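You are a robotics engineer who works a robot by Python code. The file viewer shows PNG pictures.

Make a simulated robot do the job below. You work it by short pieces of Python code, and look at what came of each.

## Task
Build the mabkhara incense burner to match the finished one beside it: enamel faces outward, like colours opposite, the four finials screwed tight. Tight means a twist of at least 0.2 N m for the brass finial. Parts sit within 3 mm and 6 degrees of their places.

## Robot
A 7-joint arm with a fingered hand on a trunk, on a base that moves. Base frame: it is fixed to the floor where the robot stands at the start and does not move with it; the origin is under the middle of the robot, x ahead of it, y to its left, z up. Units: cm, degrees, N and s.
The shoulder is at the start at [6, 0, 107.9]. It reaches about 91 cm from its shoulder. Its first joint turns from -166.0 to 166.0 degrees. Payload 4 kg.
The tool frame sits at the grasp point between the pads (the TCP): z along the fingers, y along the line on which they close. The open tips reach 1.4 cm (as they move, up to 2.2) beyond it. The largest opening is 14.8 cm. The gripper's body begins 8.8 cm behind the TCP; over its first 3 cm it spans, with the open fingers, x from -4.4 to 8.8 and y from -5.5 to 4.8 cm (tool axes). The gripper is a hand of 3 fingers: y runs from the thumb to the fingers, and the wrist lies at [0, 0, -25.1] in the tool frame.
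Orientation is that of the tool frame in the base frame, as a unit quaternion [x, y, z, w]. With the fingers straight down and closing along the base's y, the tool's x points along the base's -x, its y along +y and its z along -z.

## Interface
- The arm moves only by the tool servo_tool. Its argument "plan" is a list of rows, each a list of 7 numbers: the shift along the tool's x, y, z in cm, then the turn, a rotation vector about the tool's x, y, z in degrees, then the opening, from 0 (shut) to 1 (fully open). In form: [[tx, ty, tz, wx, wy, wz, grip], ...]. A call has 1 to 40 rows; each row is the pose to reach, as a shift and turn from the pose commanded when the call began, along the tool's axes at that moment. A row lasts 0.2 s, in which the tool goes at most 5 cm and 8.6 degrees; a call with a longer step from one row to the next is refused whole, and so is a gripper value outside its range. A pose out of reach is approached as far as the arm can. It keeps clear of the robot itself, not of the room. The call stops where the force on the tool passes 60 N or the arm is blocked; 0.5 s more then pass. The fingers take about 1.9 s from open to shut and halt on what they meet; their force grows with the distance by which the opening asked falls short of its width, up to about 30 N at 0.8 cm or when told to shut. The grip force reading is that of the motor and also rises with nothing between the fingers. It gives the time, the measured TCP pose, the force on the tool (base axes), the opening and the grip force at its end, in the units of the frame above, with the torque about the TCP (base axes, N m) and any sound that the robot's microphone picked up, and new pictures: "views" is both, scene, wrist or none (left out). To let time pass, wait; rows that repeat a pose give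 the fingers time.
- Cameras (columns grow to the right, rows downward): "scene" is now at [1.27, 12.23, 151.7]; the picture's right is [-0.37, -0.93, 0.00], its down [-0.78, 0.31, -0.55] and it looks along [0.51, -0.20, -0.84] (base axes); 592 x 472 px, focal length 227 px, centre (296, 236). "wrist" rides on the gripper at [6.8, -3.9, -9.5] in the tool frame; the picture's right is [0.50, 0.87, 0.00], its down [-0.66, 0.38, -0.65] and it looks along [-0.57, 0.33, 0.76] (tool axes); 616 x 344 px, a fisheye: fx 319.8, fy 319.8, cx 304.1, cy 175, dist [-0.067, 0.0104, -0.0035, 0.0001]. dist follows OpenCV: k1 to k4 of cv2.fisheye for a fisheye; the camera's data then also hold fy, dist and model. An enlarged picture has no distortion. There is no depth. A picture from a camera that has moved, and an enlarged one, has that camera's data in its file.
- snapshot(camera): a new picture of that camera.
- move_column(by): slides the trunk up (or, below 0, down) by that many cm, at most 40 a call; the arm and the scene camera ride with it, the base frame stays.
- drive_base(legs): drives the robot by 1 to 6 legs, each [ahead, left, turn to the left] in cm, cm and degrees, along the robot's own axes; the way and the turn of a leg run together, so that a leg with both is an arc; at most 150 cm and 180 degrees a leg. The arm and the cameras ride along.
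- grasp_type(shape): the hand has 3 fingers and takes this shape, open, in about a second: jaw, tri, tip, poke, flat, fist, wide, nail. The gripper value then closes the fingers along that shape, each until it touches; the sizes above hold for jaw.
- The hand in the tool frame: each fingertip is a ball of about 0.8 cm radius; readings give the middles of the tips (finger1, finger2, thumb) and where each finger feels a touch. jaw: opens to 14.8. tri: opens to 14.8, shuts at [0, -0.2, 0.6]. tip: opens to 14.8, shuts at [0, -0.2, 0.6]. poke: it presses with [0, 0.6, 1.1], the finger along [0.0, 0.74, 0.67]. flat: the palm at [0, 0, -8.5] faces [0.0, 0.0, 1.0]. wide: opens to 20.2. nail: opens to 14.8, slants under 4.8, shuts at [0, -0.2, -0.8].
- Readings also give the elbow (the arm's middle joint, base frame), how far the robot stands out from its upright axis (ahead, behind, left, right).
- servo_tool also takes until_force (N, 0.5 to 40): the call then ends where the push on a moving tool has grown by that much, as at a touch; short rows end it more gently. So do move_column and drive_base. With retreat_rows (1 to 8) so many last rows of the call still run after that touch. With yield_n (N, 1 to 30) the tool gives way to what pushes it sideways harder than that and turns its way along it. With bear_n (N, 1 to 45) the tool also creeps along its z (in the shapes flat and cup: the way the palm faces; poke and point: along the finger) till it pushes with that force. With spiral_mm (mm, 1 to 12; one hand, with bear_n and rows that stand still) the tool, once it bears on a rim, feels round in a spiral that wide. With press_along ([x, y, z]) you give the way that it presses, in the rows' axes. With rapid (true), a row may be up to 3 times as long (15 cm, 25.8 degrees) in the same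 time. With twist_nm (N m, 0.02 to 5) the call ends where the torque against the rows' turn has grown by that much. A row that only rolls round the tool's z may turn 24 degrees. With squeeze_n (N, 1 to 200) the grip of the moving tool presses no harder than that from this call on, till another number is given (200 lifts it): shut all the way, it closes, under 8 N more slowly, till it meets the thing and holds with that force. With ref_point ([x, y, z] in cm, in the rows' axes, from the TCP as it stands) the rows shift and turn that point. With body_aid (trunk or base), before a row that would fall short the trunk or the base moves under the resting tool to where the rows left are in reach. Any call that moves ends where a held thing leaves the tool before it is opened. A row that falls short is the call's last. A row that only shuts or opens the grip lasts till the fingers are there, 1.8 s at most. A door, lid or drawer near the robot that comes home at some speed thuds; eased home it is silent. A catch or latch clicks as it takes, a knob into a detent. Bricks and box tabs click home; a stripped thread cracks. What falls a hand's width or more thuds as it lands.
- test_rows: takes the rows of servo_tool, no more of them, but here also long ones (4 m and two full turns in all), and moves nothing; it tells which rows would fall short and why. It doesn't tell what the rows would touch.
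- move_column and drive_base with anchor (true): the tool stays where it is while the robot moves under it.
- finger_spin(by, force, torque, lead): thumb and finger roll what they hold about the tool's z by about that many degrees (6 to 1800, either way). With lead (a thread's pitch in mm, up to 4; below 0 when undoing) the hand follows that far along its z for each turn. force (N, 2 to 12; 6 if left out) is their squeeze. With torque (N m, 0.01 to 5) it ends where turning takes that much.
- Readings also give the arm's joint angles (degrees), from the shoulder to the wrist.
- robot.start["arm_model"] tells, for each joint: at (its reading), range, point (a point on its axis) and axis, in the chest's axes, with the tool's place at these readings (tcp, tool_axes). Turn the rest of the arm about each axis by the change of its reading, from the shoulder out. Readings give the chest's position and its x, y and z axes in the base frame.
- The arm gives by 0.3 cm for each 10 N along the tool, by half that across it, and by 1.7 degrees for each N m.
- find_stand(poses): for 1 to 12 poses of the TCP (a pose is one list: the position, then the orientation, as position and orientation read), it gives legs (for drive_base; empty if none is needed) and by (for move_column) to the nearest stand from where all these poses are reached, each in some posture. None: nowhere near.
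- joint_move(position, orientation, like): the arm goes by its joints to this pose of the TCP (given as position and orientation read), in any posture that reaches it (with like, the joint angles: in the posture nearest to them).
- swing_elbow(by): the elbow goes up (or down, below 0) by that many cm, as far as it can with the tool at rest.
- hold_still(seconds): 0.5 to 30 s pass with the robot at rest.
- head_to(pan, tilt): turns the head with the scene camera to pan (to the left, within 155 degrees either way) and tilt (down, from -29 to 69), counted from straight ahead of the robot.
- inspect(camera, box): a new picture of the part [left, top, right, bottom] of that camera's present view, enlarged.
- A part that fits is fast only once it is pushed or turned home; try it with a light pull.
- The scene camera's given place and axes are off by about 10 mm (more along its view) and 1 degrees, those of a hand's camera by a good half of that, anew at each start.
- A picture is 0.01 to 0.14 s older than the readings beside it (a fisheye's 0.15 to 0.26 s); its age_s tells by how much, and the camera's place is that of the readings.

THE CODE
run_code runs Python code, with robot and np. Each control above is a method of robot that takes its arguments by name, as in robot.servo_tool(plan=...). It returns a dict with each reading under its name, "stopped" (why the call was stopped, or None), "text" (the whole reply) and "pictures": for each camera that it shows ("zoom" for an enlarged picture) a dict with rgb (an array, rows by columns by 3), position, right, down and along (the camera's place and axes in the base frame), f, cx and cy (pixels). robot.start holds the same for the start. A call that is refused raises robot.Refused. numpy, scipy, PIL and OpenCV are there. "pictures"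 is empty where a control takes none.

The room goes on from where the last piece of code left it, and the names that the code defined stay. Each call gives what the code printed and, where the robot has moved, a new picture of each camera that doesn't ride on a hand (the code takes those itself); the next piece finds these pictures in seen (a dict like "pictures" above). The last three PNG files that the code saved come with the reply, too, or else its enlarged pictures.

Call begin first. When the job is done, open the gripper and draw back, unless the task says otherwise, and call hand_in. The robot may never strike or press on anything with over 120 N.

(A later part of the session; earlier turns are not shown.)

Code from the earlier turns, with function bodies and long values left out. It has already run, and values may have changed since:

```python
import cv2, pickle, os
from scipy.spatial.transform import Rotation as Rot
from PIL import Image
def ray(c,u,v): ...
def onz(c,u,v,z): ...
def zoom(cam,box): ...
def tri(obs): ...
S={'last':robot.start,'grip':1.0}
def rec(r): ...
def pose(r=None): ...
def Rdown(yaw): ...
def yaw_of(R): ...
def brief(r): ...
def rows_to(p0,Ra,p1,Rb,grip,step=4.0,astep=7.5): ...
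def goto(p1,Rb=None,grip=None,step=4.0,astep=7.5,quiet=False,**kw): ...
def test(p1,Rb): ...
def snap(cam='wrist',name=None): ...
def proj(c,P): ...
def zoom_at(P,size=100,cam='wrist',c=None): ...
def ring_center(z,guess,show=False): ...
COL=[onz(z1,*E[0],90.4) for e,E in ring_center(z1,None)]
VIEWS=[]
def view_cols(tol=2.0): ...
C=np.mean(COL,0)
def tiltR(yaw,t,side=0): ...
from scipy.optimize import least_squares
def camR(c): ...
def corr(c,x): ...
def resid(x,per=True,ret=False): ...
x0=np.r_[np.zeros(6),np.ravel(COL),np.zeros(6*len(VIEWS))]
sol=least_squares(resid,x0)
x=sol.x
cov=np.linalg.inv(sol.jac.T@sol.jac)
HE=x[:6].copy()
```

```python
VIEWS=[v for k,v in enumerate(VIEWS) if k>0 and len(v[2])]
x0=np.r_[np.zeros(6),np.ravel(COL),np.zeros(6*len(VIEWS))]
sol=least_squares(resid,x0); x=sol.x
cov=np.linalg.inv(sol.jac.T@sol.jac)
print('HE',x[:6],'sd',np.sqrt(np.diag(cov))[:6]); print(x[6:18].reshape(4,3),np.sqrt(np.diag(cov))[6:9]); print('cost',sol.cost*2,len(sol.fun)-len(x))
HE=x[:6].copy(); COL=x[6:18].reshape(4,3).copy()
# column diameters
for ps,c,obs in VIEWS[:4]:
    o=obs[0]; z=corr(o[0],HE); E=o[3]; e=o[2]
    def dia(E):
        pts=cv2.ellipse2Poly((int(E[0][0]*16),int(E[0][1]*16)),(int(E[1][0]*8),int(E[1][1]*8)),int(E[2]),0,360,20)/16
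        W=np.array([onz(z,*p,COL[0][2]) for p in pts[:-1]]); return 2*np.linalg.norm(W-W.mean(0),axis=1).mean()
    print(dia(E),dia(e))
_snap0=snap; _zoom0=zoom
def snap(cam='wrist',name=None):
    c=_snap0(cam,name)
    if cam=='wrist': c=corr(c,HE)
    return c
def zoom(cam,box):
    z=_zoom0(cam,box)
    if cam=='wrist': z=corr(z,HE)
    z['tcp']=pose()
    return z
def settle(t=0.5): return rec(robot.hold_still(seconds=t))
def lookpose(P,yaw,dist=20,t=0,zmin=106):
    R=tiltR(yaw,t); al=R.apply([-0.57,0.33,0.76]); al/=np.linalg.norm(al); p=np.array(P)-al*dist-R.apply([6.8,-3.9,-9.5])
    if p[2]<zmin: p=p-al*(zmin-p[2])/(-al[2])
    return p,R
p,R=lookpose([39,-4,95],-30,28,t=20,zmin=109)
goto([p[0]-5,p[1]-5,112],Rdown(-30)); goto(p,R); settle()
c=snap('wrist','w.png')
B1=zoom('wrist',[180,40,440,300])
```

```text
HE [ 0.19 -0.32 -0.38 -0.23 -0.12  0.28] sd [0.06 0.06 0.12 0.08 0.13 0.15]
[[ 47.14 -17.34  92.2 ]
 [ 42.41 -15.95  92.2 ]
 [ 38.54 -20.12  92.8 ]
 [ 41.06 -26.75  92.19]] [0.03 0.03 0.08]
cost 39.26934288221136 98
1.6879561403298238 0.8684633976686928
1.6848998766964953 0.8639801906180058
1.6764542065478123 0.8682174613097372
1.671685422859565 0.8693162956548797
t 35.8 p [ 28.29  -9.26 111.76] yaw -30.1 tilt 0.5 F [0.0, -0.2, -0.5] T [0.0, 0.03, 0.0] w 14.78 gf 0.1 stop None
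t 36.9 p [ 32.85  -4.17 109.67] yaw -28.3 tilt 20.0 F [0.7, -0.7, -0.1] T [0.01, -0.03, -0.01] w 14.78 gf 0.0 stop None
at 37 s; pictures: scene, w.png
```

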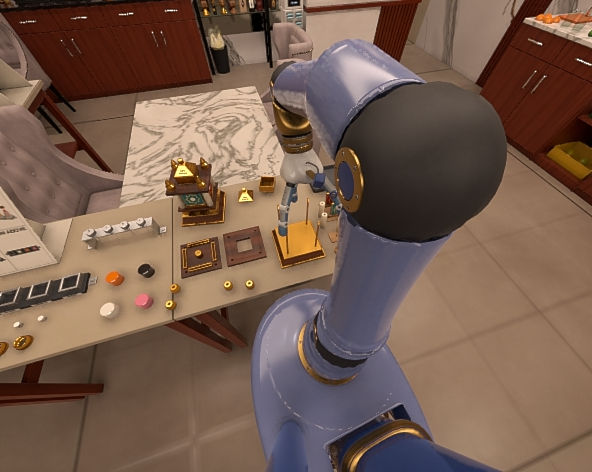

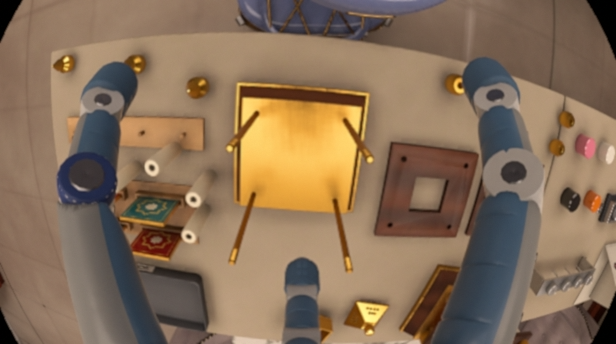

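```python
def save(z,name): Image.fromarray(z['rgb']).save(name)
B1=zoom('wrist',[205,75,405,275]); save(B1,'a.png')
RODS=np.array([[34.2,-8.2,102.3],[43.7,-9,102.3],[44.4,0.5,102.3],[35,1.3,102.3]])
RV=[]
def rodviews():
    c=snap(); RV.append([zoom_at(P,60,c=c) for P in RODS]+[zoom_at(P-[0,0,13.6],60,c=c) for P in RODS])
rodviews()
p,R=lookpose([39.3,-4,97],-120,28,t=0,zmin=110); goto(p,R); settle()
c=snap(); B2=zoom_at([39.3,-4,95],230,c=c); save(B2,'b.png'); rodviews()
p,R=lookpose([39.3,-4,97],-210,28,t=0,zmin=110); goto([48,6,114],Rdown(-165)); goto(p,R); settle()
c=snap(); B3=zoom_at([39.3,-4,95],230,c=c); save(B3,'c.png'); rodviews()
```

```text
t 40.4 p [ 39.5    7.95 110.04] yaw -120.0 tilt 0.4 F [0.1, -0.7, -0.2] T [0.01, 0.0, 0.0] w 14.78 gf 0.1 stop None
t 42.7 p [ 47.81   5.78 114.04] yaw -165.4 tilt 0.3 F [1.1, 0.3, -0.1] T [0.0, 0.0, 0.0] w 14.78 gf 0.2 stop None
t 44.3 p [ 50.92  -3.88 109.96] yaw 150.3 tilt 0.3 F [-0.2, 0.1, -0.1] T [0.02, 0.02, 0.01] w 14.78 gf 0.0 stop None
at 45 s; pictures: scene, a.png, b.png, c.png
```

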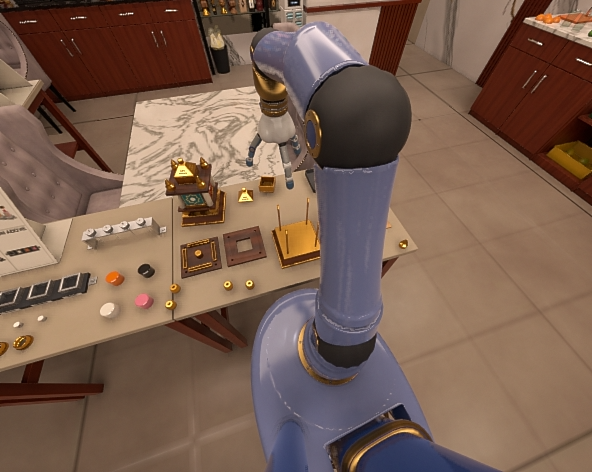

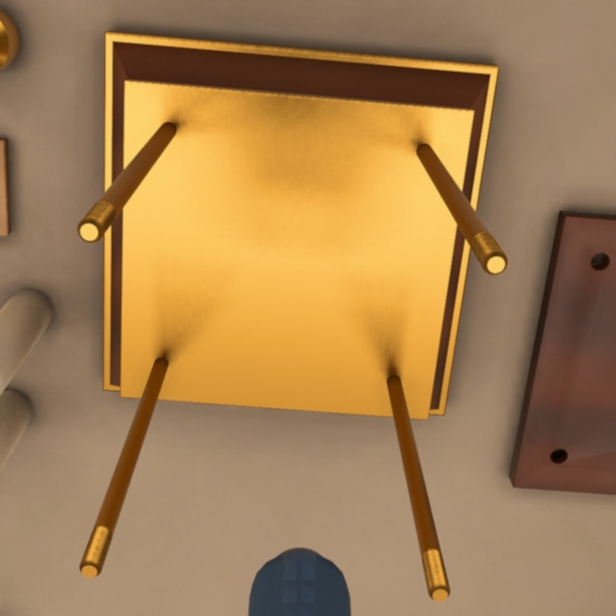

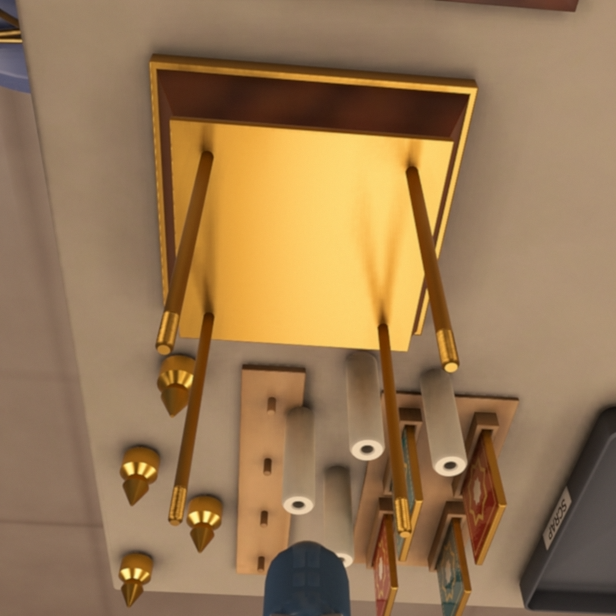

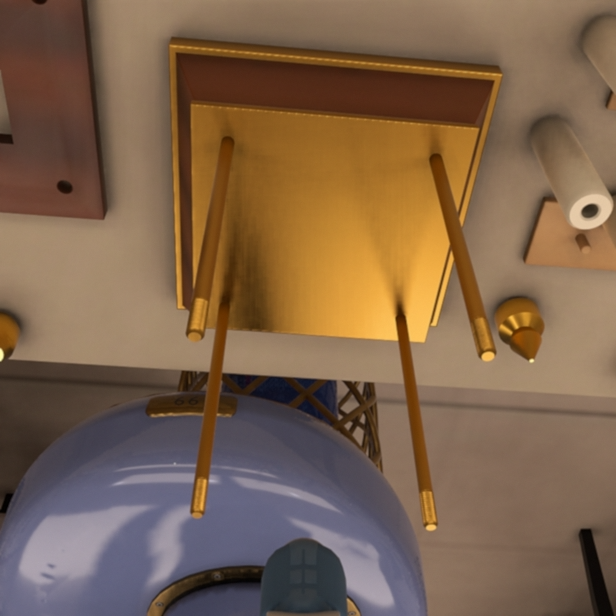

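```python
# order: NR, FR, FL, NL
tops=[((89,232),(175,521),(430,527)),((90,571),(405,533),(488,356)),((440,595),(451,367),(194,337)),((497,264),(164,350),(197,515))]
bots=[((172,127),(208,317),(401,319)),((163,361),(384,328),(435,159)),((393,379),(412,171),(228,142)),((424,149),(207,156),(225,305))]
for k,t in enumerate(tops):
    p,e=tri([(B,*uv) for B,uv in zip((B1,B2,B3),t)]); print('top',k,p,e); RODS[k]=p
for k,t in enumerate(bots): print('bot',k,*tri([(B,*uv) for B,uv in zip((B1,B2,B3),t)]))
cor=[((125,81),(181,336),(425,342)),((121,396),(407,350),(478,127)),((428,418),(453,141),(191,103)),((473,110),(171,120),None)]
for k,t in enumerate(cor): print('cor',k,*tri([(B,*uv) for B,uv in zip((B1,B2,B3),t) if uv]))
low=[((107,33),None,(436,325)),((104,390),(420,335),(502,73)),((445,415),(477,89),(170,44)),((498,67),(151,62),(177,308))]
for k,t in enumerate(low): print('low',k,*tri([(B,*uv) for B,uv in zip((B1,B2,B3),t) if uv]))
print(np.linalg.norm(RODS-np.roll(RODS,1,0),axis=1))
RV=[]
```

```text
top 0 [ 34.04  -8.91 101.86] [0.09, 0.02, 0.08]
top 1 [ 43.18  -9.73 101.85] [0.05, 0.0, 0.05]
top 2 [ 43.99  -0.58 101.89] [0.08, 0.04, 0.11]
top 3 [ 34.85   0.21 101.9 ] [0.06, 0.04, 0.08]
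bot 0 [33.99 -8.9  89.02] [0.05, 0.06, 0.04]
bot 1 [43.18 -9.72 88.95] [0.09, 0.1, 0.08]
bot 2 [43.98 -0.6  88.89] [0.09, 0.04, 0.1]
bot 3 [34.81  0.19 88.87] [0.06, 0.04, 0.09]
cor 0 [ 32.37 -10.37  88.93] [0.06, 0.03, 0.05]
cor 1 [ 44.64 -11.44  88.85] [0.07, 0.05, 0.1]
cor 2 [45.71  0.85 88.86] [0.06, 0.06, 0.11]
cor 3 [33.41  1.83 88.82] [0.0, 0.0]
low 0 [ 30.97 -11.51  85.89] [0.05, 0.05]
low 1 [ 45.81 -12.84  85.93] [0.05, 0.09, 0.11]
low 2 [47.11  2.   85.96] [0.01, 0.08, 0.09]
low 3 [32.28  3.3  85.96] [0.1, 0.04, 0.13]
[9.16 9.17 9.19 9.17]
at 45 s; pictures: none, as the robot has not moved
```

```python
goto([46,6,114],Rdown(-150)); goto([38,12,112],Rdown(-90)); 
p,R=lookpose([42,21,86],-30,36,t=20,zmin=108); print(p); goto(p,R); settle()
c=snap('wrist','w.png')
P1=zoom_at([44.5,27.5,86],130,c=c); save(P1,'a.png')
P2=zoom_at([44,13,86],130,c=c); save(P2,'b.png')
P3=zoom_at([33,18,87],110,c=c)
P4=zoom_at([35,37,87],110,c=c)
```

```text
t 46.8 p [ 46.3    6.09 114.13] yaw -150.1 tilt 0.2 F [1.2, 0.2, 0.9] T [-0.01, 0.01, -0.02] w 14.78 gf 0.0 stop None
t 49.0 p [ 37.93  11.94 112.03] yaw -89.9 tilt 0.2 F [-0.5, 0.3, 0.8] T [-0.01, 0.04, 0.0] w 14.78 gf 0.0 stop None
[ 33.27  20.95 108.02]
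t 51.3 p [ 33.24  20.87 107.73] yaw -28.6 tilt 19.9 F [0.3, -0.8, -0.4] T [0.03, 0.03, -0.01] w 14.78 gf 0.0 stop None
at 52 s; pictures: scene, w.png, a.png, b.png
```

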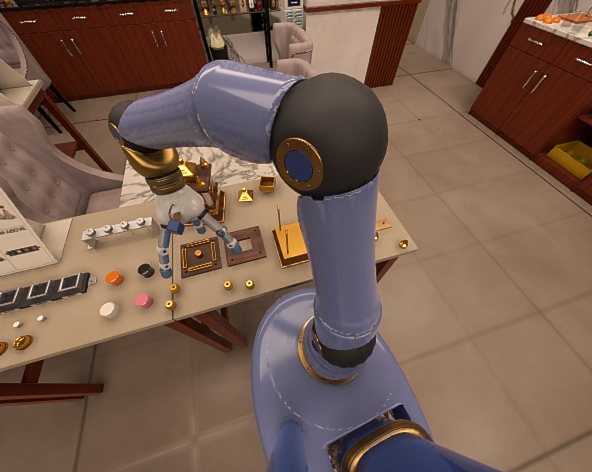

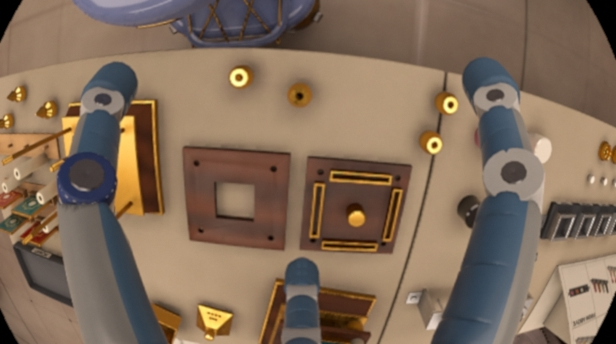

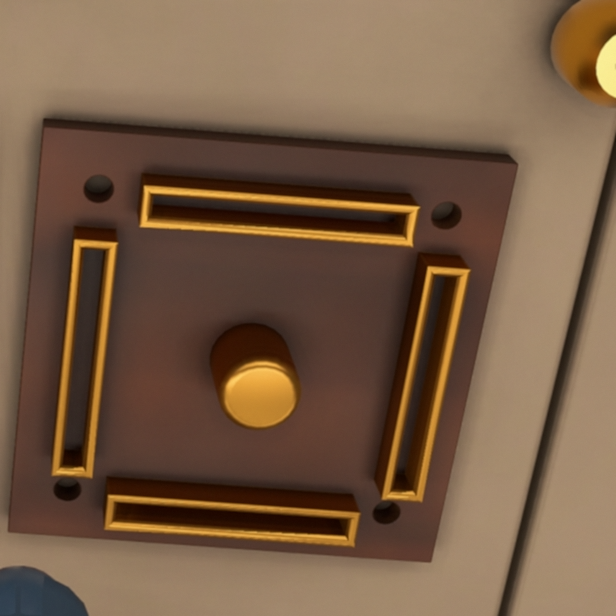

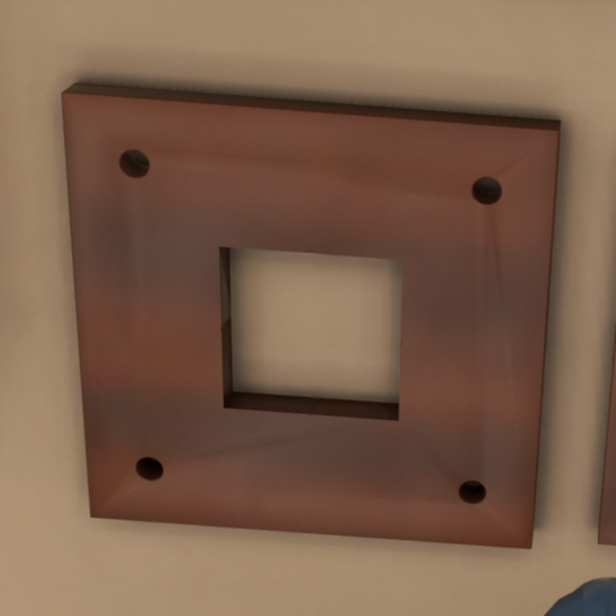

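```python
p,R=lookpose([44,21,86],-120,36,t=0,zmin=106); print(p); goto([40,30,110],Rdown(-80)); goto(p,R); settle()
c=snap('wrist')
Q1=zoom_at([44.5,27.5,86],150,c=c); save(Q1,'a.png')
Q2=zoom_at([44,13,86],130,c=c); save(Q2,'b.png')
Q3=zoom_at([33,18,87],110,c=c)
Q4=zoom_at([35,37,87],110,c=c)
p,R=lookpose([65,23,97],-30,36,t=-30,zmin=102); print(p,test(p,R)[:80]); goto([40,28,108],Rdown(-60)); goto(p,R); settle()
c=snap('wrist')
M1=zoom_at([65,23,97],240,c=c); save(M1,'c.png')
```

```text
[ 43.95  38.73 106.  ]
t 53.8 p [ 39.95  29.9  110.09] yaw -80.2 tilt 0.1 F [0.0, -0.7, -0.4] T [0.04, 0.01, 0.01] w 14.78 gf 0.0 stop None
t 55.4 p [ 43.88  38.73 105.93] yaw -120.3 tilt 0.3 F [0.2, 0.1, 0.2] T [0.02, 0.02, 0.0] w 14.78 gf 0.1 stop None
[ 42.52  22.95 104.46] every row is in reach
fingertips at the last pose, as now bent (base frame): [[3
t 57.9 p [ 40.13  28.31 108.11] yaw -60.0 tilt 0.3 F [0.5, 0.4, 0.0] T [0.03, 0.06, 0.02] w 14.78 gf 0.1 stop None
t 59.4 p [ 42.41  22.73 104.34] yaw -26.4 tilt 29.8 F [0.4, 0.7, -0.5] T [-0.01, 0.0, -0.02] w 14.78 gf 0.0 stop None
at 60 s; pictures: scene, a.png, b.png, c.png
```

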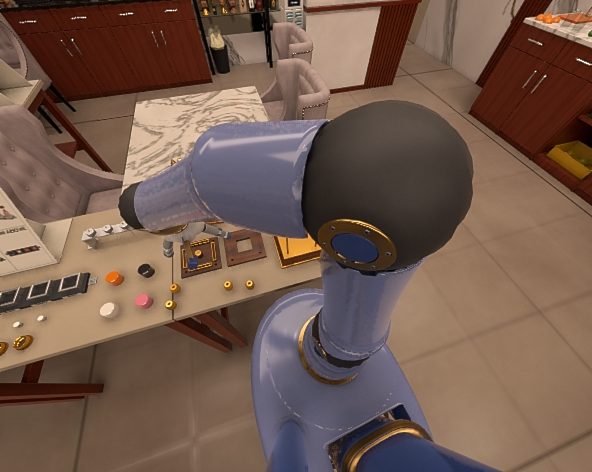

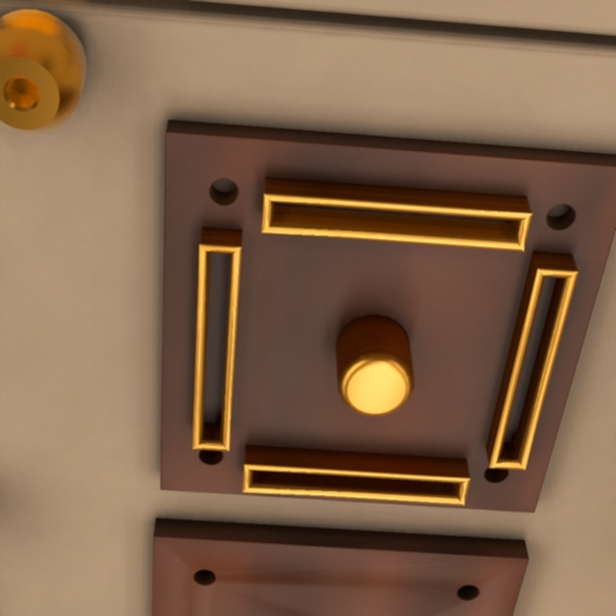

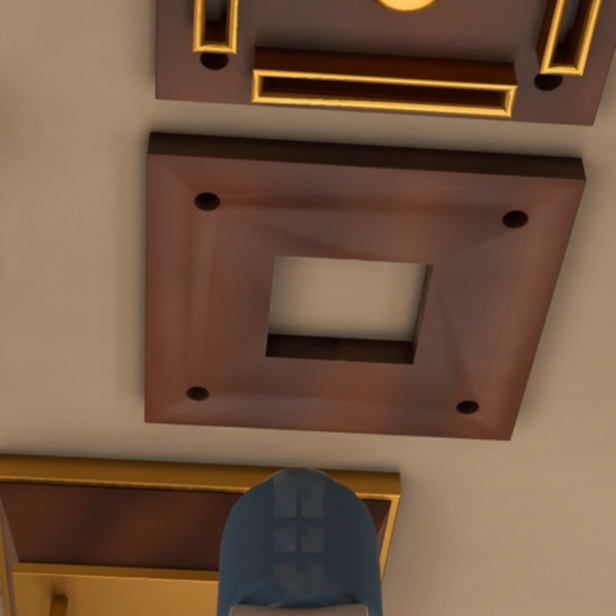

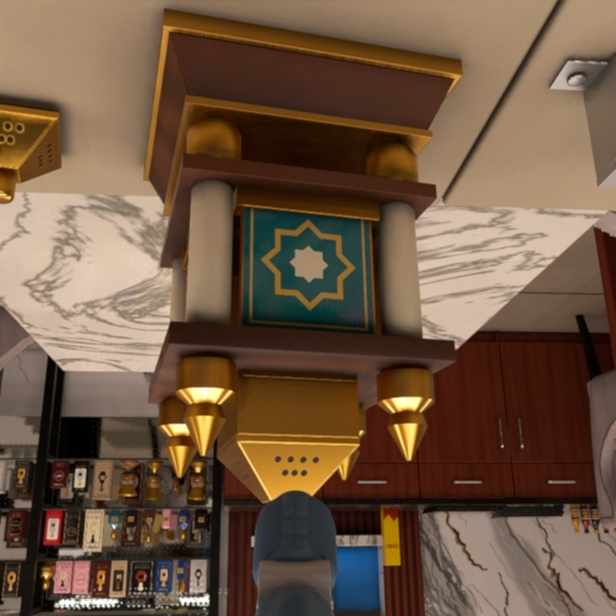

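```python
def T(name,*ob):
    p,e=tri([(c,*uv) for c,uv in ob]); print(name,p,e); return p
H1=np.array([T('h1NR',(P1,(99,188)),(Q1,(211,455))),T('h1FR',(P1,(67,488)),(Q1,(497,472))),T('h1FL',(P1,(386,511)),(Q1,(561,217))),T('h1NL',(P1,(446,215)),(Q1,(224,191)))])
T('c NR',(P1,(43,127)),(Q1,(161,488)));T('c FR',(P1,(9,531)),(Q1,(534,512)));T('c NL',(P1,(517,164)),(Q1,(167,133)));T('c NL low',(P1,(510,155)),(Q1,(169,121)))
T('knob',(P1,(259,396)),(Q1,(377,386)))
T('slotN a',(P1,(143,186)),(Q1,(193,449)));T('slotN b',(P1,(418,207)),(Q1,(199,245)));T('slotN c',(P1,(413,245)),(Q1,(241,247)));T('slotN d',(P1,(140,226)),(Q1,(229,450)))
H2=np.array([T('h2NR',(P2,(134,163)),(Q2,(198,393))),T('h2FR',(P2,(149,468)),(Q2,(468,407))),T('h2FL',(P2,(472,491)),(Q2,(515,219))),T('h2NL',(P2,(487,190)),(Q2,(207,201)))])
T('c NR',(P2,(62,92)),(Q2,(145,421)));T('c FR',(P2,(90,517)),(Q2,(510,439)));T('c FL',(P2,(531,548)),(Q2,(585,180)));T('c NL',(P2,(560,130)),(Q2,(147,153)));T('c NL low',(P2,(560,121)),(Q2,(150,132)))
T('sq NR',(P2,(219,246)),(Q2,(266,357)));T('sq FR',(P2,(223,407)),(Q2,(413,364)));T('sq FL',(P2,(398,420)),(Q2,(433,264)));T('sq NL',(P2,(403,260)),(Q2,(275,256)))
def mosaic(zs,name,n=2,size=616):
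    ims=[cv2.resize(z['rgb'] if isinstance(z,dict) else z,(size,size),interpolation=cv2.INTER_AREA) if z is not None else np.zeros((size,size,3),np.uint8) for z in zs]
    while len(ims)%n: ims.append(np.zeros_like(ims[0]))
    Image.fromarray(np.vstack([np.hstack(ims[i:i+n]) for i in range(0,len(ims),n)])).save(name)
mosaic([P3,Q3],'a.png'); mosaic([P4,Q4],'b.png')
M2=zoom_at([62,20,103],120,c=c); save(M2,'c.png')
```

```text
h1NR [41.46 22.5  85.85] [0.05, 0.05]
h1FR [50.64 21.69 85.78] [0.04, 0.04]
h1FL [51.39 30.84 85.86] [0.04, 0.04]
h1NL [42.26 31.64 85.85] [0.03, 0.03]
c NR [39.78 21.06 85.78] [0.03, 0.03]
c FR [52.03 20.02 85.85] [0.04, 0.04]
c NL [40.85 33.32 85.89] [0.05, 0.05]
c NL low [40.84 33.34 85.21] [0.05, 0.05]
knob [46.48 26.65 87.89] [0.01, 0.01]
slotN a [41.02 23.58 86.87] [0.04, 0.04]
slotN b [41.61 30.59 86.88] [0.02, 0.02]
slotN c [42.7  30.55 86.88] [0.05, 0.05]
slotN d [42.12 23.52 86.86] [0.04, 0.04]
h2NR [40.21  8.07 86.01] [0.06, 0.06]
h2FR [49.37  7.25 86.01] [0.06, 0.06]
h2FL [50.14 16.42 86.04] [0.05, 0.05]
h2NL [41.   17.24 86.05] [0.05, 0.05]
c NR [38.3   6.47 85.98] [0.06, 0.06]
c FR [50.99  5.32 85.96] [0.03, 0.03]
c FL [52.03 18.06 86.07] [0.03, 0.03]
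c NL [39.38 19.18 86.05] [0.06, 0.06]
c NL low [39.4  19.15 85.14] [0.04, 0.04]
sq NR [42.55 10.03 86.06] [0.07, 0.07]
sq FR [47.4   9.59 86.03] [0.05, 0.05]
sq FL [47.81 14.46 86.05] [0.04, 0.04]
sq NL [42.95 14.92 86.11] [0.05, 0.05]
at 60 s; pictures: a.png, b.png, c.png
```

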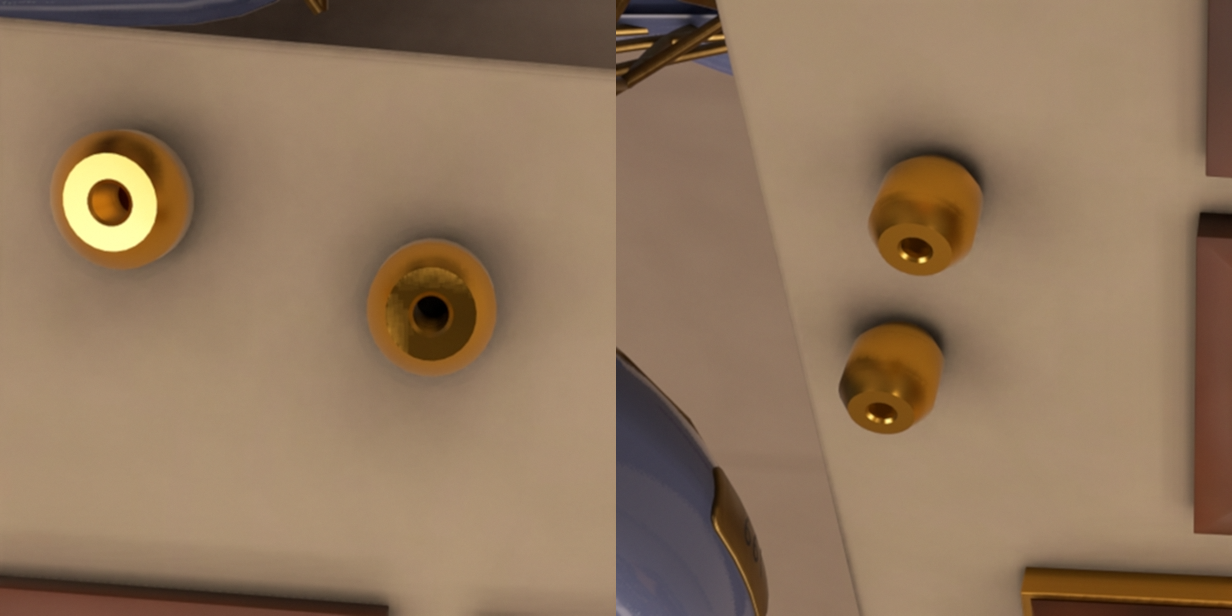

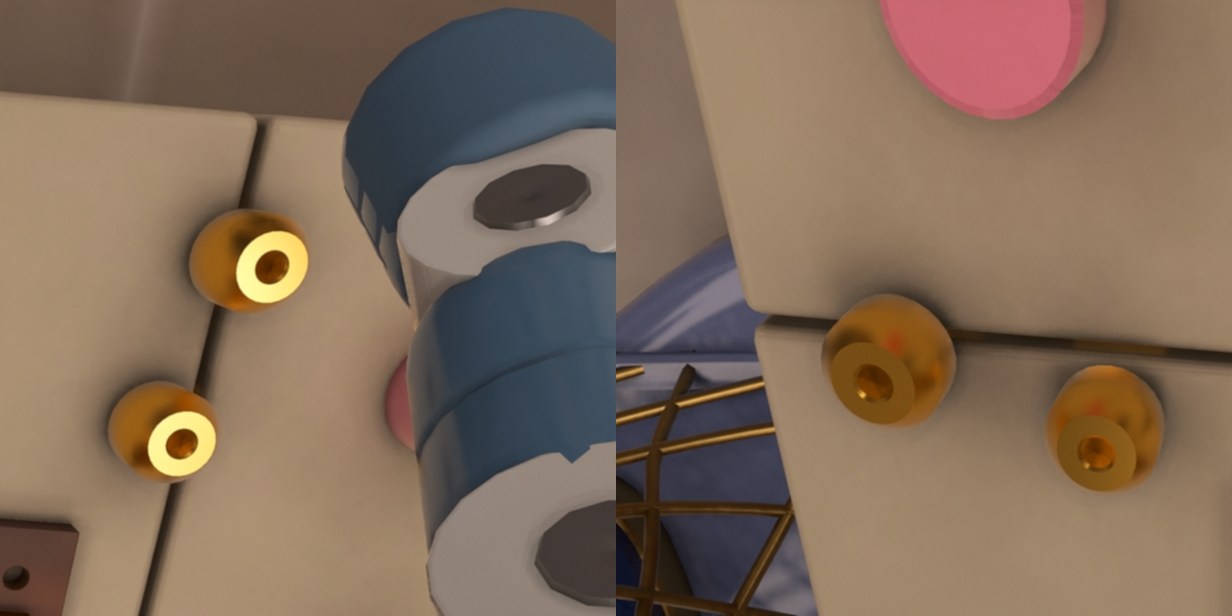

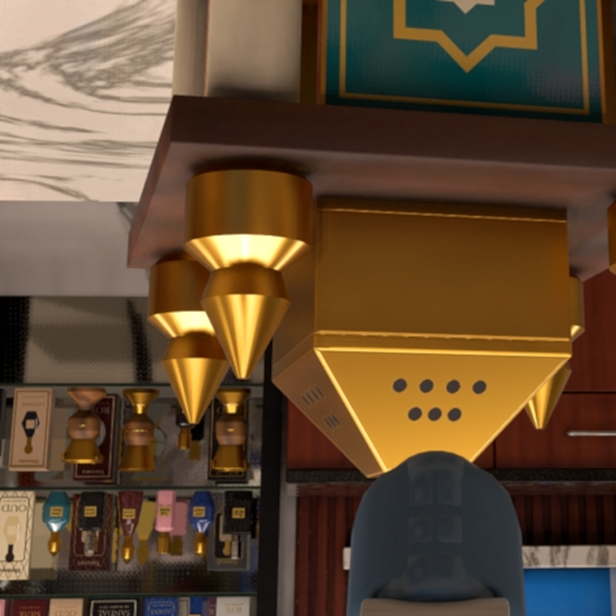

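```python
BEADS=np.array([T('b0',(P3,(110,202)),(Q3,(881-616,412))),T('b1',(P3,(431,314)),(Q3,(914-616,249))),T('b2',(P4,(272,266)),(Q4,(873-616,383))),T('b3',(P4,(182,443)),(Q4,(1096-616,453)))])
print('bead dia',np.linalg.norm(onz(P3,367,307,86.4)-onz(P3,496,307,86.4)),'top',np.linalg.norm(onz(P3,386,314,87.5)-onz(P3,477,314,87.5)),'hole',np.linalg.norm(onz(P3,411,314,87.5)-onz(P3,451,314,87.5)),np.linalg.norm(onz(P3,415,314,87.5)-onz(P3,447,314,87.5)))
print('plate holes',np.linalg.norm(onz(P1,84,188,85.85)-onz(P1,114,188,85.85)),np.linalg.norm(onz(P2,119,163,86.05)-onz(P2,149,163,86.05)),'rod',np.linalg.norm(onz(B1,484,262,101.8)-onz(B1,508,262,101.8)),'knob',np.linalg.norm(onz(P1,220,390,87.8)-onz(P1,299,390,87.8)))
goto([36,22,106],Rdown(-30))
for sh in ('jaw','tri','tip','nail'):
    r=rec(robot.grasp_type(shape=sh)); print(sh,r['grip_width'],r['fingertips'])
    for g in (0.5,0.3,0.2,0.1,0):
        r=rec(robot.servo_tool(plan=[[0,0,0,0,0,0,g]])); print('  ',g,r['grip_width'],r['grip_force'],r['fingertips'])
    if sh in('jaw','nail','tip'):
        r=rec(robot.servo_tool(plan=[[0,0,0,0,0,0,0.2]])); settle(); globals()['G'+sh]=(snap(),zoom_at(pose()[0]+[0,0,6],60,cam='scene'))
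S['grip']=0
mosaic([Gjaw[1],Gtip[1],Gnail[1]],'a.png',n=3,size=500)
Image.fromarray(np.vstack([Gjaw[0]['rgb'],Gtip[0]['rgb'],Gnail[0]['rgb']])).save('b.png')
```

```text
b0 [30.52 14.15 87.65] [0.05, 0.05]
b1 [32.64 20.27 87.67] [0.03, 0.03]
b2 [32.98 36.75 87.65] [0.04, 0.04]
b3 [37.64 35.15 87.67] [0.04, 0.04]
bead dia 2.6204169930836287 top 1.7901341484888111 hole 0.7868754767250923 0.6295003797396921
plate holes 0.7842341705147852 0.7818508902094232 rod 0.5451193859871838 knob 2.057786255499085
t 61.2 p [ 36.11  21.99 106.31] yaw -29.9 tilt 0.5 F [0.1, -0.4, 0.9] T [-0.05, -0.01, 0.02] w 14.78 gf 0.1 stop None
jaw 14.78 [[7.15, 4.14, 0.56], [-7.11, 4.08, 0.61], [0.04, -8.19, 0.64]]
   0.5 7.35 0.1 [[3.88, 2.2, 0.66], [-3.96, 2.2, 0.65], [0.06, -4.48, 0.59]]
   0.3 3.94 0.0 [[2.11, 1.22, 0.44], [-2.08, 1.24, 0.53], [-0.03, -2.74, 0.46]]
   0.2 2.97 0.1 [[1.75, 1.0, 0.48], [-1.66, 0.95, 0.46], [-0.04, -2.11, 0.54]]
   0.1 1.41 0.0 [[1.05, 0.67, 0.38], [-1.01, 0.65, 0.39], [0.0, -1.19, 0.52]]
   0 0.0 30.0 [[0.57, 0.32, 0.44], [-0.52, 0.32, 0.48], [0.01, -0.52, 0.52]]
tri 13.91 [[6.96, 3.97, 0.74], [-7.03, 3.98, 0.71], [-0.02, -8.06, 0.58]]
   0.5 7.35 0.0 [[3.79, 2.21, 0.58], [-3.84, 2.19, 0.61], [0.0, -4.53, 0.64]]
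   0.3 4.22 0.1 [[2.44, 1.41, 0.58], [-2.44, 1.38, 0.56], [0.02, -2.88, 0.53]]
   0.2 2.79 0.1 [[1.41, 0.83, 0.26], [-1.39, 0.79, 0.26], [0.03, -1.68, 0.4]]
   0.1 1.3 0.1 [[1.12, 0.7, 0.67], [-1.21, 0.59, 0.6], [0.02, -1.32, 0.59]]
   0 0.0 30.2 [[0.5, 0.25, 0.59], [-0.47, 0.44, 0.63], [-0.04, -0.45, 0.64]]
tip 14.05 [[6.69, 3.86, 0.81], [-6.49, 3.86, 0.92], [-0.03, -7.5, 0.9]]
   0.5 7.23 0.1 [[3.81, 2.24, 0.56], [-3.93, 2.16, 0.48], [-0.04, -4.46, 0.63]]
   0.3 4.54 0.0 [[2.51, 1.49, 0.51], [-2.5, 1.41, 0.63], [-0.01, -2.99, 0.6]]
   0.2 2.71 0.0 [[1.68, 1.02, 0.5], [-1.75, 0.94, 0.45], [0.11, -2.16, 0.44]]
   0.1 1.4 0.1 [[0.94, 0.5, 0.38], [-0.85, 0.5, 0.42], [0.02, -1.18, 0.43]]
   0 0.01 29.9 [[0.55, 0.28, 0.58], [-0.53, 0.33, 0.56], [-0.03, -0.61, 0.55]]
nail 14.11 [[7.07, 3.99, 0.71], [-7.05, 4.03, 0.69], [0.08, -8.18, 0.55]]
   0.5 7.22 0.0 [[3.51, 2.08, 0.59], [-3.45, 2.07, 0.59], [0.04, -4.28, 0.58]]
   0.3 4.22 0.0 [[2.6, 1.48, -0.72], [-2.63, 1.48, -0.87], [0.06, -3.04, -0.77]]
   0.2 2.84 0.1 [[1.85, 1.1, -0.77], [-1.84, 1.14, -0.9], [0.05, -2.28, -0.83]]
   0.1 1.38 0.0 [[0.93, 0.64, -1.05], [-1.04, 0.68, -1.1], [-0.05, -1.33, -1.01]]
   0 0.02 29.8 [[0.67, 0.22, -0.82], [-0.48, 0.41, -0.87], [0.01, -0.57, -0.91]]
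at 97 s; pictures: scene, a.png, b.png
```

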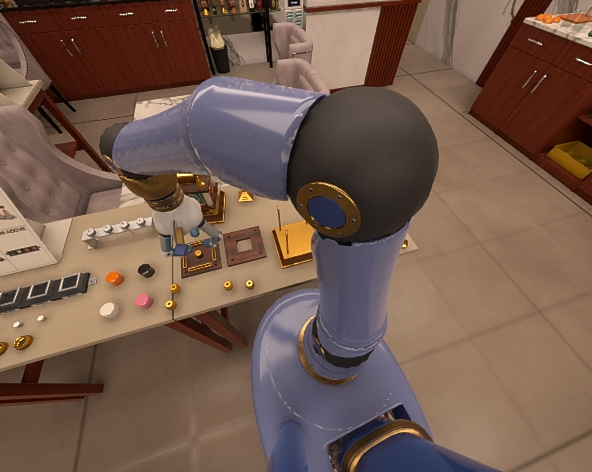

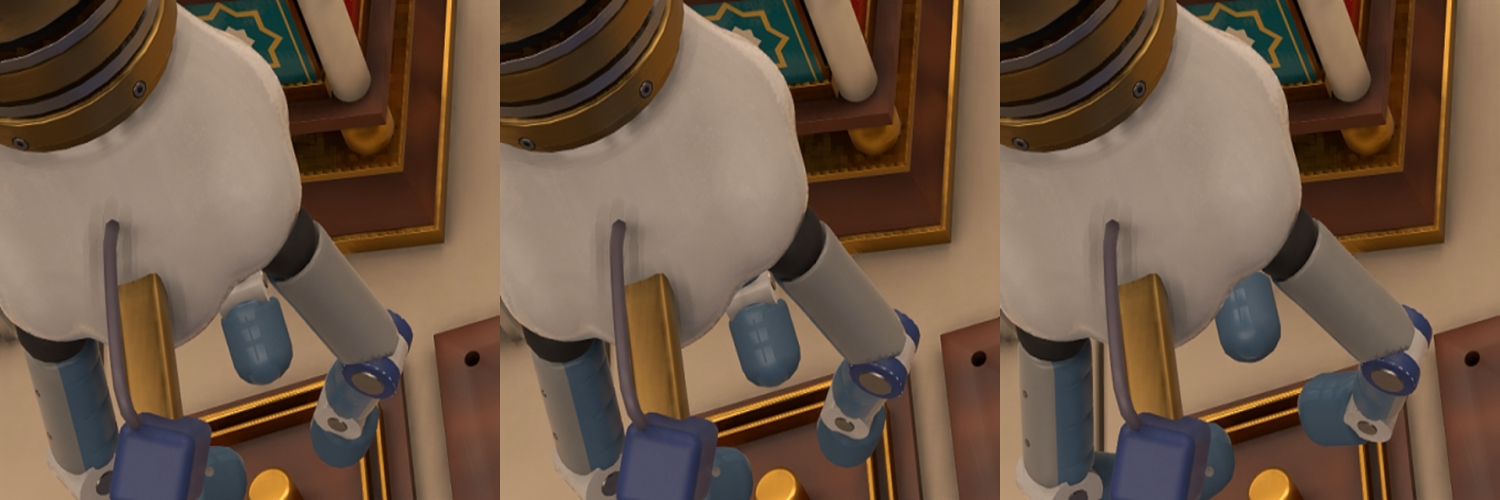

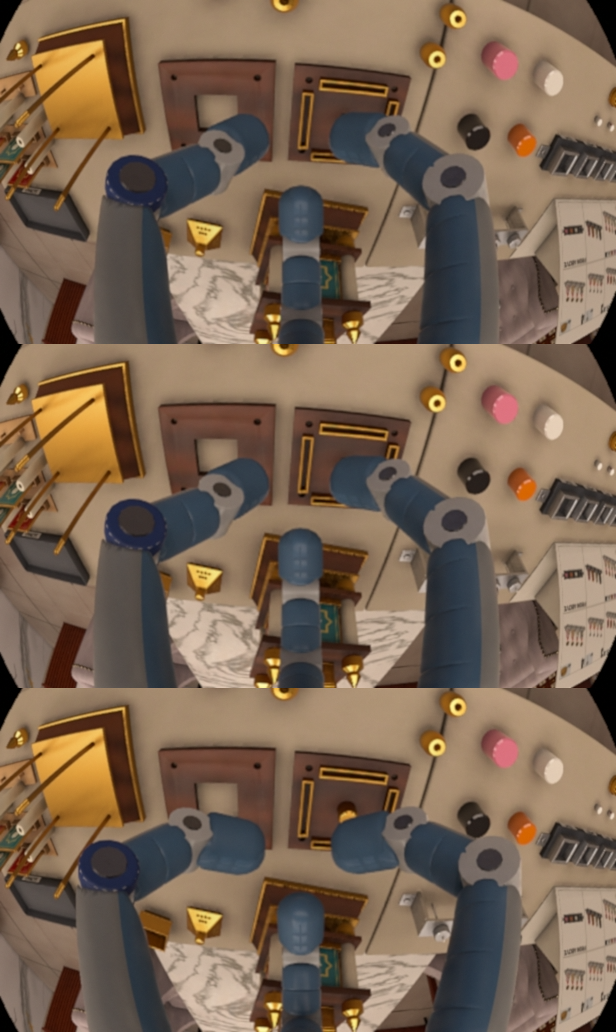

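```python
def to_tool(P,ps=None):
    p,R=ps or pose(); return R.inv().apply(np.array(P)-p)
def thumb_plane(c,u,v,ps,xoff=0):
    o,d=ray(c,u,v); o=to_tool(o,ps); d=ps[1].inv().apply(d); return o+d*(xoff-o[0])/d[0]
ps=Gtip[1]['tcp']
for n,uv in dict(knuckle=(136,178),distal=(222,143)).items(): print('tip',n,thumb_plane(Gtip[0],*uv,ps,0.9))
print('tipball',thumb_plane(Gtip[0],250,133,ps,0))
ps=Gnail[1]['tcp']
for n,uv in dict(knuckle=(107,855-688),distal=(190,820-688)).items(): print('nail',n,thumb_plane(Gnail[0],*uv,ps,0.9))
print('tipball',thumb_plane(Gnail[0],245,847-688,ps,0))
rec(robot.grasp_type(shape='tip')); S['grip']=1.0
settle(); S['cmd']=pose()
def move(p1=None,Rb=None,grip=None,step=4.0,astep=7.5,quiet=False,hold=0,**kw):
    p0,Ra=S['cmd']
    if p1 is None: p1=p0
    if Rb is None: Rb=Ra
    if grip is None: grip=S['grip']
    rows=rows_to(p0,Ra,p1,Rb,grip,step,astep); rows+= [rows[-1]]*hold
    assert len(rows)<=40,len(rows)
    r=rec(robot.servo_tool(plan=rows,**kw)); S['grip']=grip
    S['cmd']=(np.array(p1,float),Rb) if not r['stopped'] else pose(r)
    if not quiet or r['stopped']: brief(r)
    return r
def err():
    p,R=pose(); pc,Rc=S['cmd']; return p-pc, np.degrees((R*Rc.inv()).as_rotvec())
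base=np.array([36,22,104.])
for d in ([0,0,0],[1,0,0],[0,0,0],[-1,0,0],[0,0,0],[0,1,0],[0,0,0],[0,-1,0],[0,0,0],[0,0,-1],[0,0,0],[0.1,0,0],[0.2,0,0],[0.3,0,0],[0.2,0,0],[0.1,0,0]):
    move(base+d,Rdown(-30),grip=0.3,quiet=True); e1=err(); settle(); print(d,*e1,'|',*err(),S['last']['fingertips'])
```

```text
tip knuckle [ 0.9  -5.5  -4.07]
tip distal [ 0.9  -3.57 -1.29]
tipball [-0.   -2.54  1.21]
nail knuckle [ 0.9  -6.38 -4.12]
nail distal [ 0.9  -4.68 -1.41]
tipball [ 0.   -2.48 -0.45]
[0, 0, 0] [-0.04 -0.2   0.14] [-0.08  0.14 -0.27] | [-0.04 -0.18  0.15] [-0.08  0.14 -0.27] [[4.09, 2.38, 0.62], [-4.25, 2.4, 0.62], [0.07, -5.57, 0.56]]
[1, 0, 0] [ 0.09 -0.07  0.06] [-0.16  0.28 -0.27] | [ 0.1  -0.08  0.05] [-0.08  0.14 -0.27] [[2.4, 1.34, 0.53], [-2.28, 1.4, 0.47], [0.06, -2.9, 0.67]]
[0, 0, 0] [ 0.1  -0.14 -0.1 ] [-0.08  0.14 -0.27] | [ 0.09 -0.16 -0.08] [-0.08  0.14 -0.27] [[2.67, 1.51, 0.59], [-2.59, 1.53, 0.62], [-0.01, -3.02, 0.58]]
[-1, 0, 0] [ 0.06  0.02 -0.02] [-0.08  0.14 -0.27] | [ 0.06  0.   -0.01] [-0.08  0.14 -0.27] [[2.67, 1.51, 0.59], [-2.59, 1.53, 0.62], [-0.01, -3.02, 0.58]]
[0, 0, 0] [-0.08 -0.03 -0.11] [-0.16  0.28 -0.27] | [-0.07 -0.01 -0.12] [-0.08  0.14 -0.27] [[2.67, 1.51, 0.59], [-2.59, 1.53, 0.62], [-0.01, -3.02, 0.58]]
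[0, 1, 0] [-0.01 -0.03 -0.1 ] [-0.16  0.28 -0.27] | [ 0.   -0.07 -0.09] [-0.08  0.14 -0.27] [[2.67, 1.51, 0.59], [-2.59, 1.53, 0.62], [-0.01, -3.02, 0.58]]
[0, 0, 0] [ 0.03  0.01 -0.29] [-0.08  0.14 -0.27] | [ 0.01  0.06 -0.29] [-0.08  0.14 -0.27] [[2.67, 1.51, 0.59], [-2.59, 1.53, 0.62], [-0.01, -3.02, 0.58]]
[0, -1, 0] [ 0.07  0.15 -0.06] [-0.05  0.25 -0.27] | [ 0.07  0.13 -0.05] [-0.08  0.14 -0.27] [[2.67, 1.51, 0.59], [-2.59, 1.53, 0.62], [-0.01, -3.02, 0.58]]
[0, 0, 0] [ 0.17  0.02 -0.07] [-0.16  0.28 -0.27] | [ 0.14  0.   -0.07] [-0.08  0.14 -0.27] [[2.67, 1.51, 0.59], [-2.59, 1.53, 0.62], [-0.01, -3.02, 0.58]]
[0, 0, -1] [-0.04  0.   -0.11] [-0.16  0.28 -0.27] | [-0.02 -0.02 -0.09] [-0.08  0.14 -0.27] [[2.67, 1.51, 0.59], [-2.59, 1.53, 0.62], [-0.01, -3.02, 0.58]]
[0, 0, 0] [-0.09  0.04 -0.13] [-0.08  0.14 -0.27] | [-0.11  0.05 -0.14] [-0.08  0.14 -0.27] [[2.67, 1.51, 0.59], [-2.59, 1.53, 0.62], [-0.01, -3.02, 0.58]]
[0.1, 0, 0] [ 0.01 -0.01 -0.01] [-0.08  0.14 -0.27] | [ 0.   -0.01 -0.01] [-0.08  0.14 -0.27] [[2.67, 1.51, 0.59], [-2.59, 1.53, 0.62], [-0.01, -3.02, 0.58]]
[0.2, 0, 0] [ 0.13  0.07 -0.02] [-0.16  0.28 -0.27] | [ 0.11  0.06 -0.01] [-0.08  0.14 -0.27] [[2.67, 1.51, 0.59], [-2.59, 1.53, 0.62], [-0.01, -3.02, 0.58]]
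[0.3, 0, 0] [-0.03  0.17 -0.09] [-0.08  0.14 -0.27] | [-0.02  0.17 -0.1 ] [-0.08  0.14 -0.27] [[2.67, 1.51, 0.59], [-2.59, 1.53, 0.62], [-0.01, -3.02, 0.58]]
[0.2, 0, 0] [ 0.    0.12 -0.14] [-0.08  0.14 -0.27] | [ 0.01  0.12 -0.14] [-0.08  0.14 -0.27] [[2.67, 1.51, 0.59], [-2.59, 1.53, 0.62], [-0.01, -3.02, 0.58]]
[0.1, 0, 0] [-0.08  0.15 -0.07] [-0.08  0.14 -0.27] | [-0.04  0.16 -0.11] [-0.08  0.14 -0.27] [[2.67, 1.51, 0.59], [-2.59, 1.53, 0.62], [-0.01, -3.02, 0.58]]
at 116 s; pictures: scene
```

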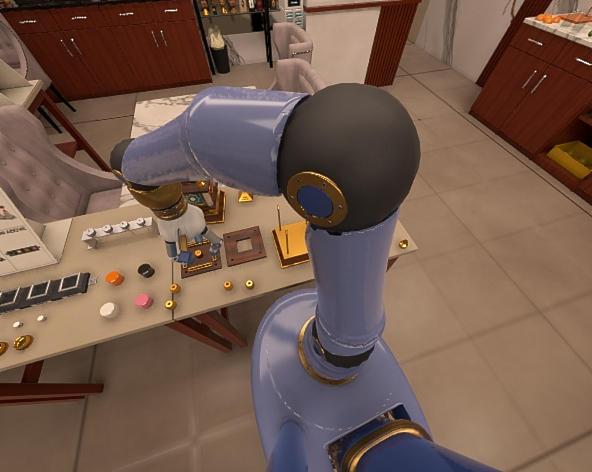

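```python
def mount_of(c,ps): return ps[1].inv().apply(np.array(c['position'])-ps[0]), ps[1].inv().as_matrix()@camR(c)
ms=[mount_of(c,ps) for ps,c,o in VIEWS]
print(np.mean([m[0] for m in ms],0),np.std([m[0] for m in ms],0)*10)
MP=np.mean([m[0] for m in ms],0); MR=Rot.from_matrix([m[1] for m in ms]).mean()
print([np.degrees((Rot.from_matrix(m[1])*MR.inv()).as_rotvec()) for m in ms[:5]])
def recam(c,ps):
    d=dict(c); d['position']=ps[0]+ps[1].apply(MP); d['right'],d['down'],d['along']=(ps[1]*MR).as_matrix().T
    return corr(d,HE)
def dark_center(z,P,rad=0.6):
    u,v=proj(z,P); rp=np.linalg.norm(proj(z,np.array(P)+rad*np.array(z['right']))-[u,v])
    g=cv2.GaussianBlur(z['rgb'].astype(float)[:,:,0],(0,0),1.5); Y,X=np.mgrid[:g.shape[0],:g.shape[1]]
    m=np.hypot(X-u,Y-v)<rp*1.5; thr=(np.median(g[m])+g[m].min())/2
    k=(g<thr)&m; n,lab,st,ce=cv2.connectedComponentsWithStats(k.astype(np.uint8)); i=1+np.argmax(st[1:,4])
    cn=max(cv2.findContours((lab==i).astype(np.uint8),cv2.RETR_EXTERNAL,cv2.CHAIN_APPROX_NONE)[0],key=len)
    return np.array(cv2.fitEllipse(cv2.convexHull(cn))[0])
base=np.array([34,12,100.]); out=[]
for d,yw in (([0,0,0],-30),([1,0,0],-30),([0,0,0],-30),([-1,0,0],-30),([0,0,0],-30),([0,1,0],-30),([0,0,0],-20),([0,0,0],-30),([0,0,0],-40),([0,0,0],-30),([0.1,0,0],-30),([0.2,0,0],-30),([0.1,0,0],-30),([0,0,1],-30),([0,0,0],-30)):
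    move(base+[0,6,0]+d,Rdown(yw),quiet=True); settle(); z=zoom_at(H2[3],50); uv=dark_center(z,H2[3])
    a=onz(z,*uv,86.05)[:2]; b=onz(recam(z,S['cmd']),*uv,86.05)[:2]; out.append((a,b)); print(d,yw,a,b,*err())
out=np.array(out); print(out.mean(0),out.std(0)*10,'mm')
```

```text
[ 6.68 -3.92 -9.5 ] [1.26 1.36 0.88]
[array([0.08, 0.05, 0.15]), array([-0.16, -0.19, -0.14]), array([-0.11,  0.05, -0.28]), array([-0.08, -0.03, -0.04]), array([-0.11,  0.03, -0.27])]
[0, 0, 0] -30 [40.85 17.24] [41.03 17.12] [-0.02  0.17 -0.04] [-0.08  0.14 -0.27]
[1, 0, 0] -30 [41.08 17.22] [41.1  17.18] [-0.01  0.08 -0.27] [-0.16  0.28 -0.27]
[0, 0, 0] -30 [40.81 17.2 ] [41.15 17.28] [-0.13 -0.01 -0.37] [-0.08  0.14 -0.27]
[-1, 0, 0] -30 [40.84 17.19] [41.07 17.31] [-0.03  0.17 -0.22] [-0.08  0.14 -0.27]
[0, 0, 0] -30 [40.85 17.25] [41.07 17.24] [ 0.02  0.09 -0.2 ] [-0.08  0.14 -0.27]
[0, 1, 0] -30 [40.87 17.26] [41.07 17.19] [ 0.    0.19 -0.06] [-0.08  0.14 -0.27]
[0, 0, 0] -20 [40.99 17.3 ] [40.95 17.33] [ 0.1   0.04 -0.13] [ 0.06  0.34 -0.15]
[0, 0, 0] -30 [40.86 17.24] [40.96 17.27] [ 0.1   0.07 -0.15] [-0.05  0.25 -0.13]
[0, 0, 0] -40 [40.82 17.26] [40.95 17.34] [ 0.   -0.08 -0.07] [-0.03  0.25 -0.24]
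[0, 0, 0] -30 [40.85 17.21] [40.92 17.28] [ 0.11 -0.07 -0.15] [-0.16  0.28 -0.27]
[0.1, 0, 0] -30 [40.76 17.34] [40.94 17.31] [ 0.09  0.   -0.07] [-0.16  0.28 -0.27]
[0.2, 0, 0] -30 [40.76 17.34] [41.04 17.31] [ 0.    0.   -0.07] [-0.16  0.28 -0.27]
[0.1, 0, 0] -30 [40.88 17.27] [40.93 17.4 ] [ 0.11 -0.1   0.05] [-0.16  0.28 -0.27]
[0, 0, 1] -30 [40.89 17.26] [40.99 17.33] [ 0.08  0.01 -0.2 ] [-0.16  0.28 -0.27]
[0, 0, 0] -30 [40.85 17.12] [41.01 17.34] [ 0.04 -0.04 -0.18] [-0.16  0.28 -0.27]
[[40.86 17.25]
 [41.01 17.28]] [[0.77 0.55]
 [0.68 0.71]] mm
at 133 s; pictures: scene, 338_zoom.png, 342_zoom.png, 346_zoom.png
```

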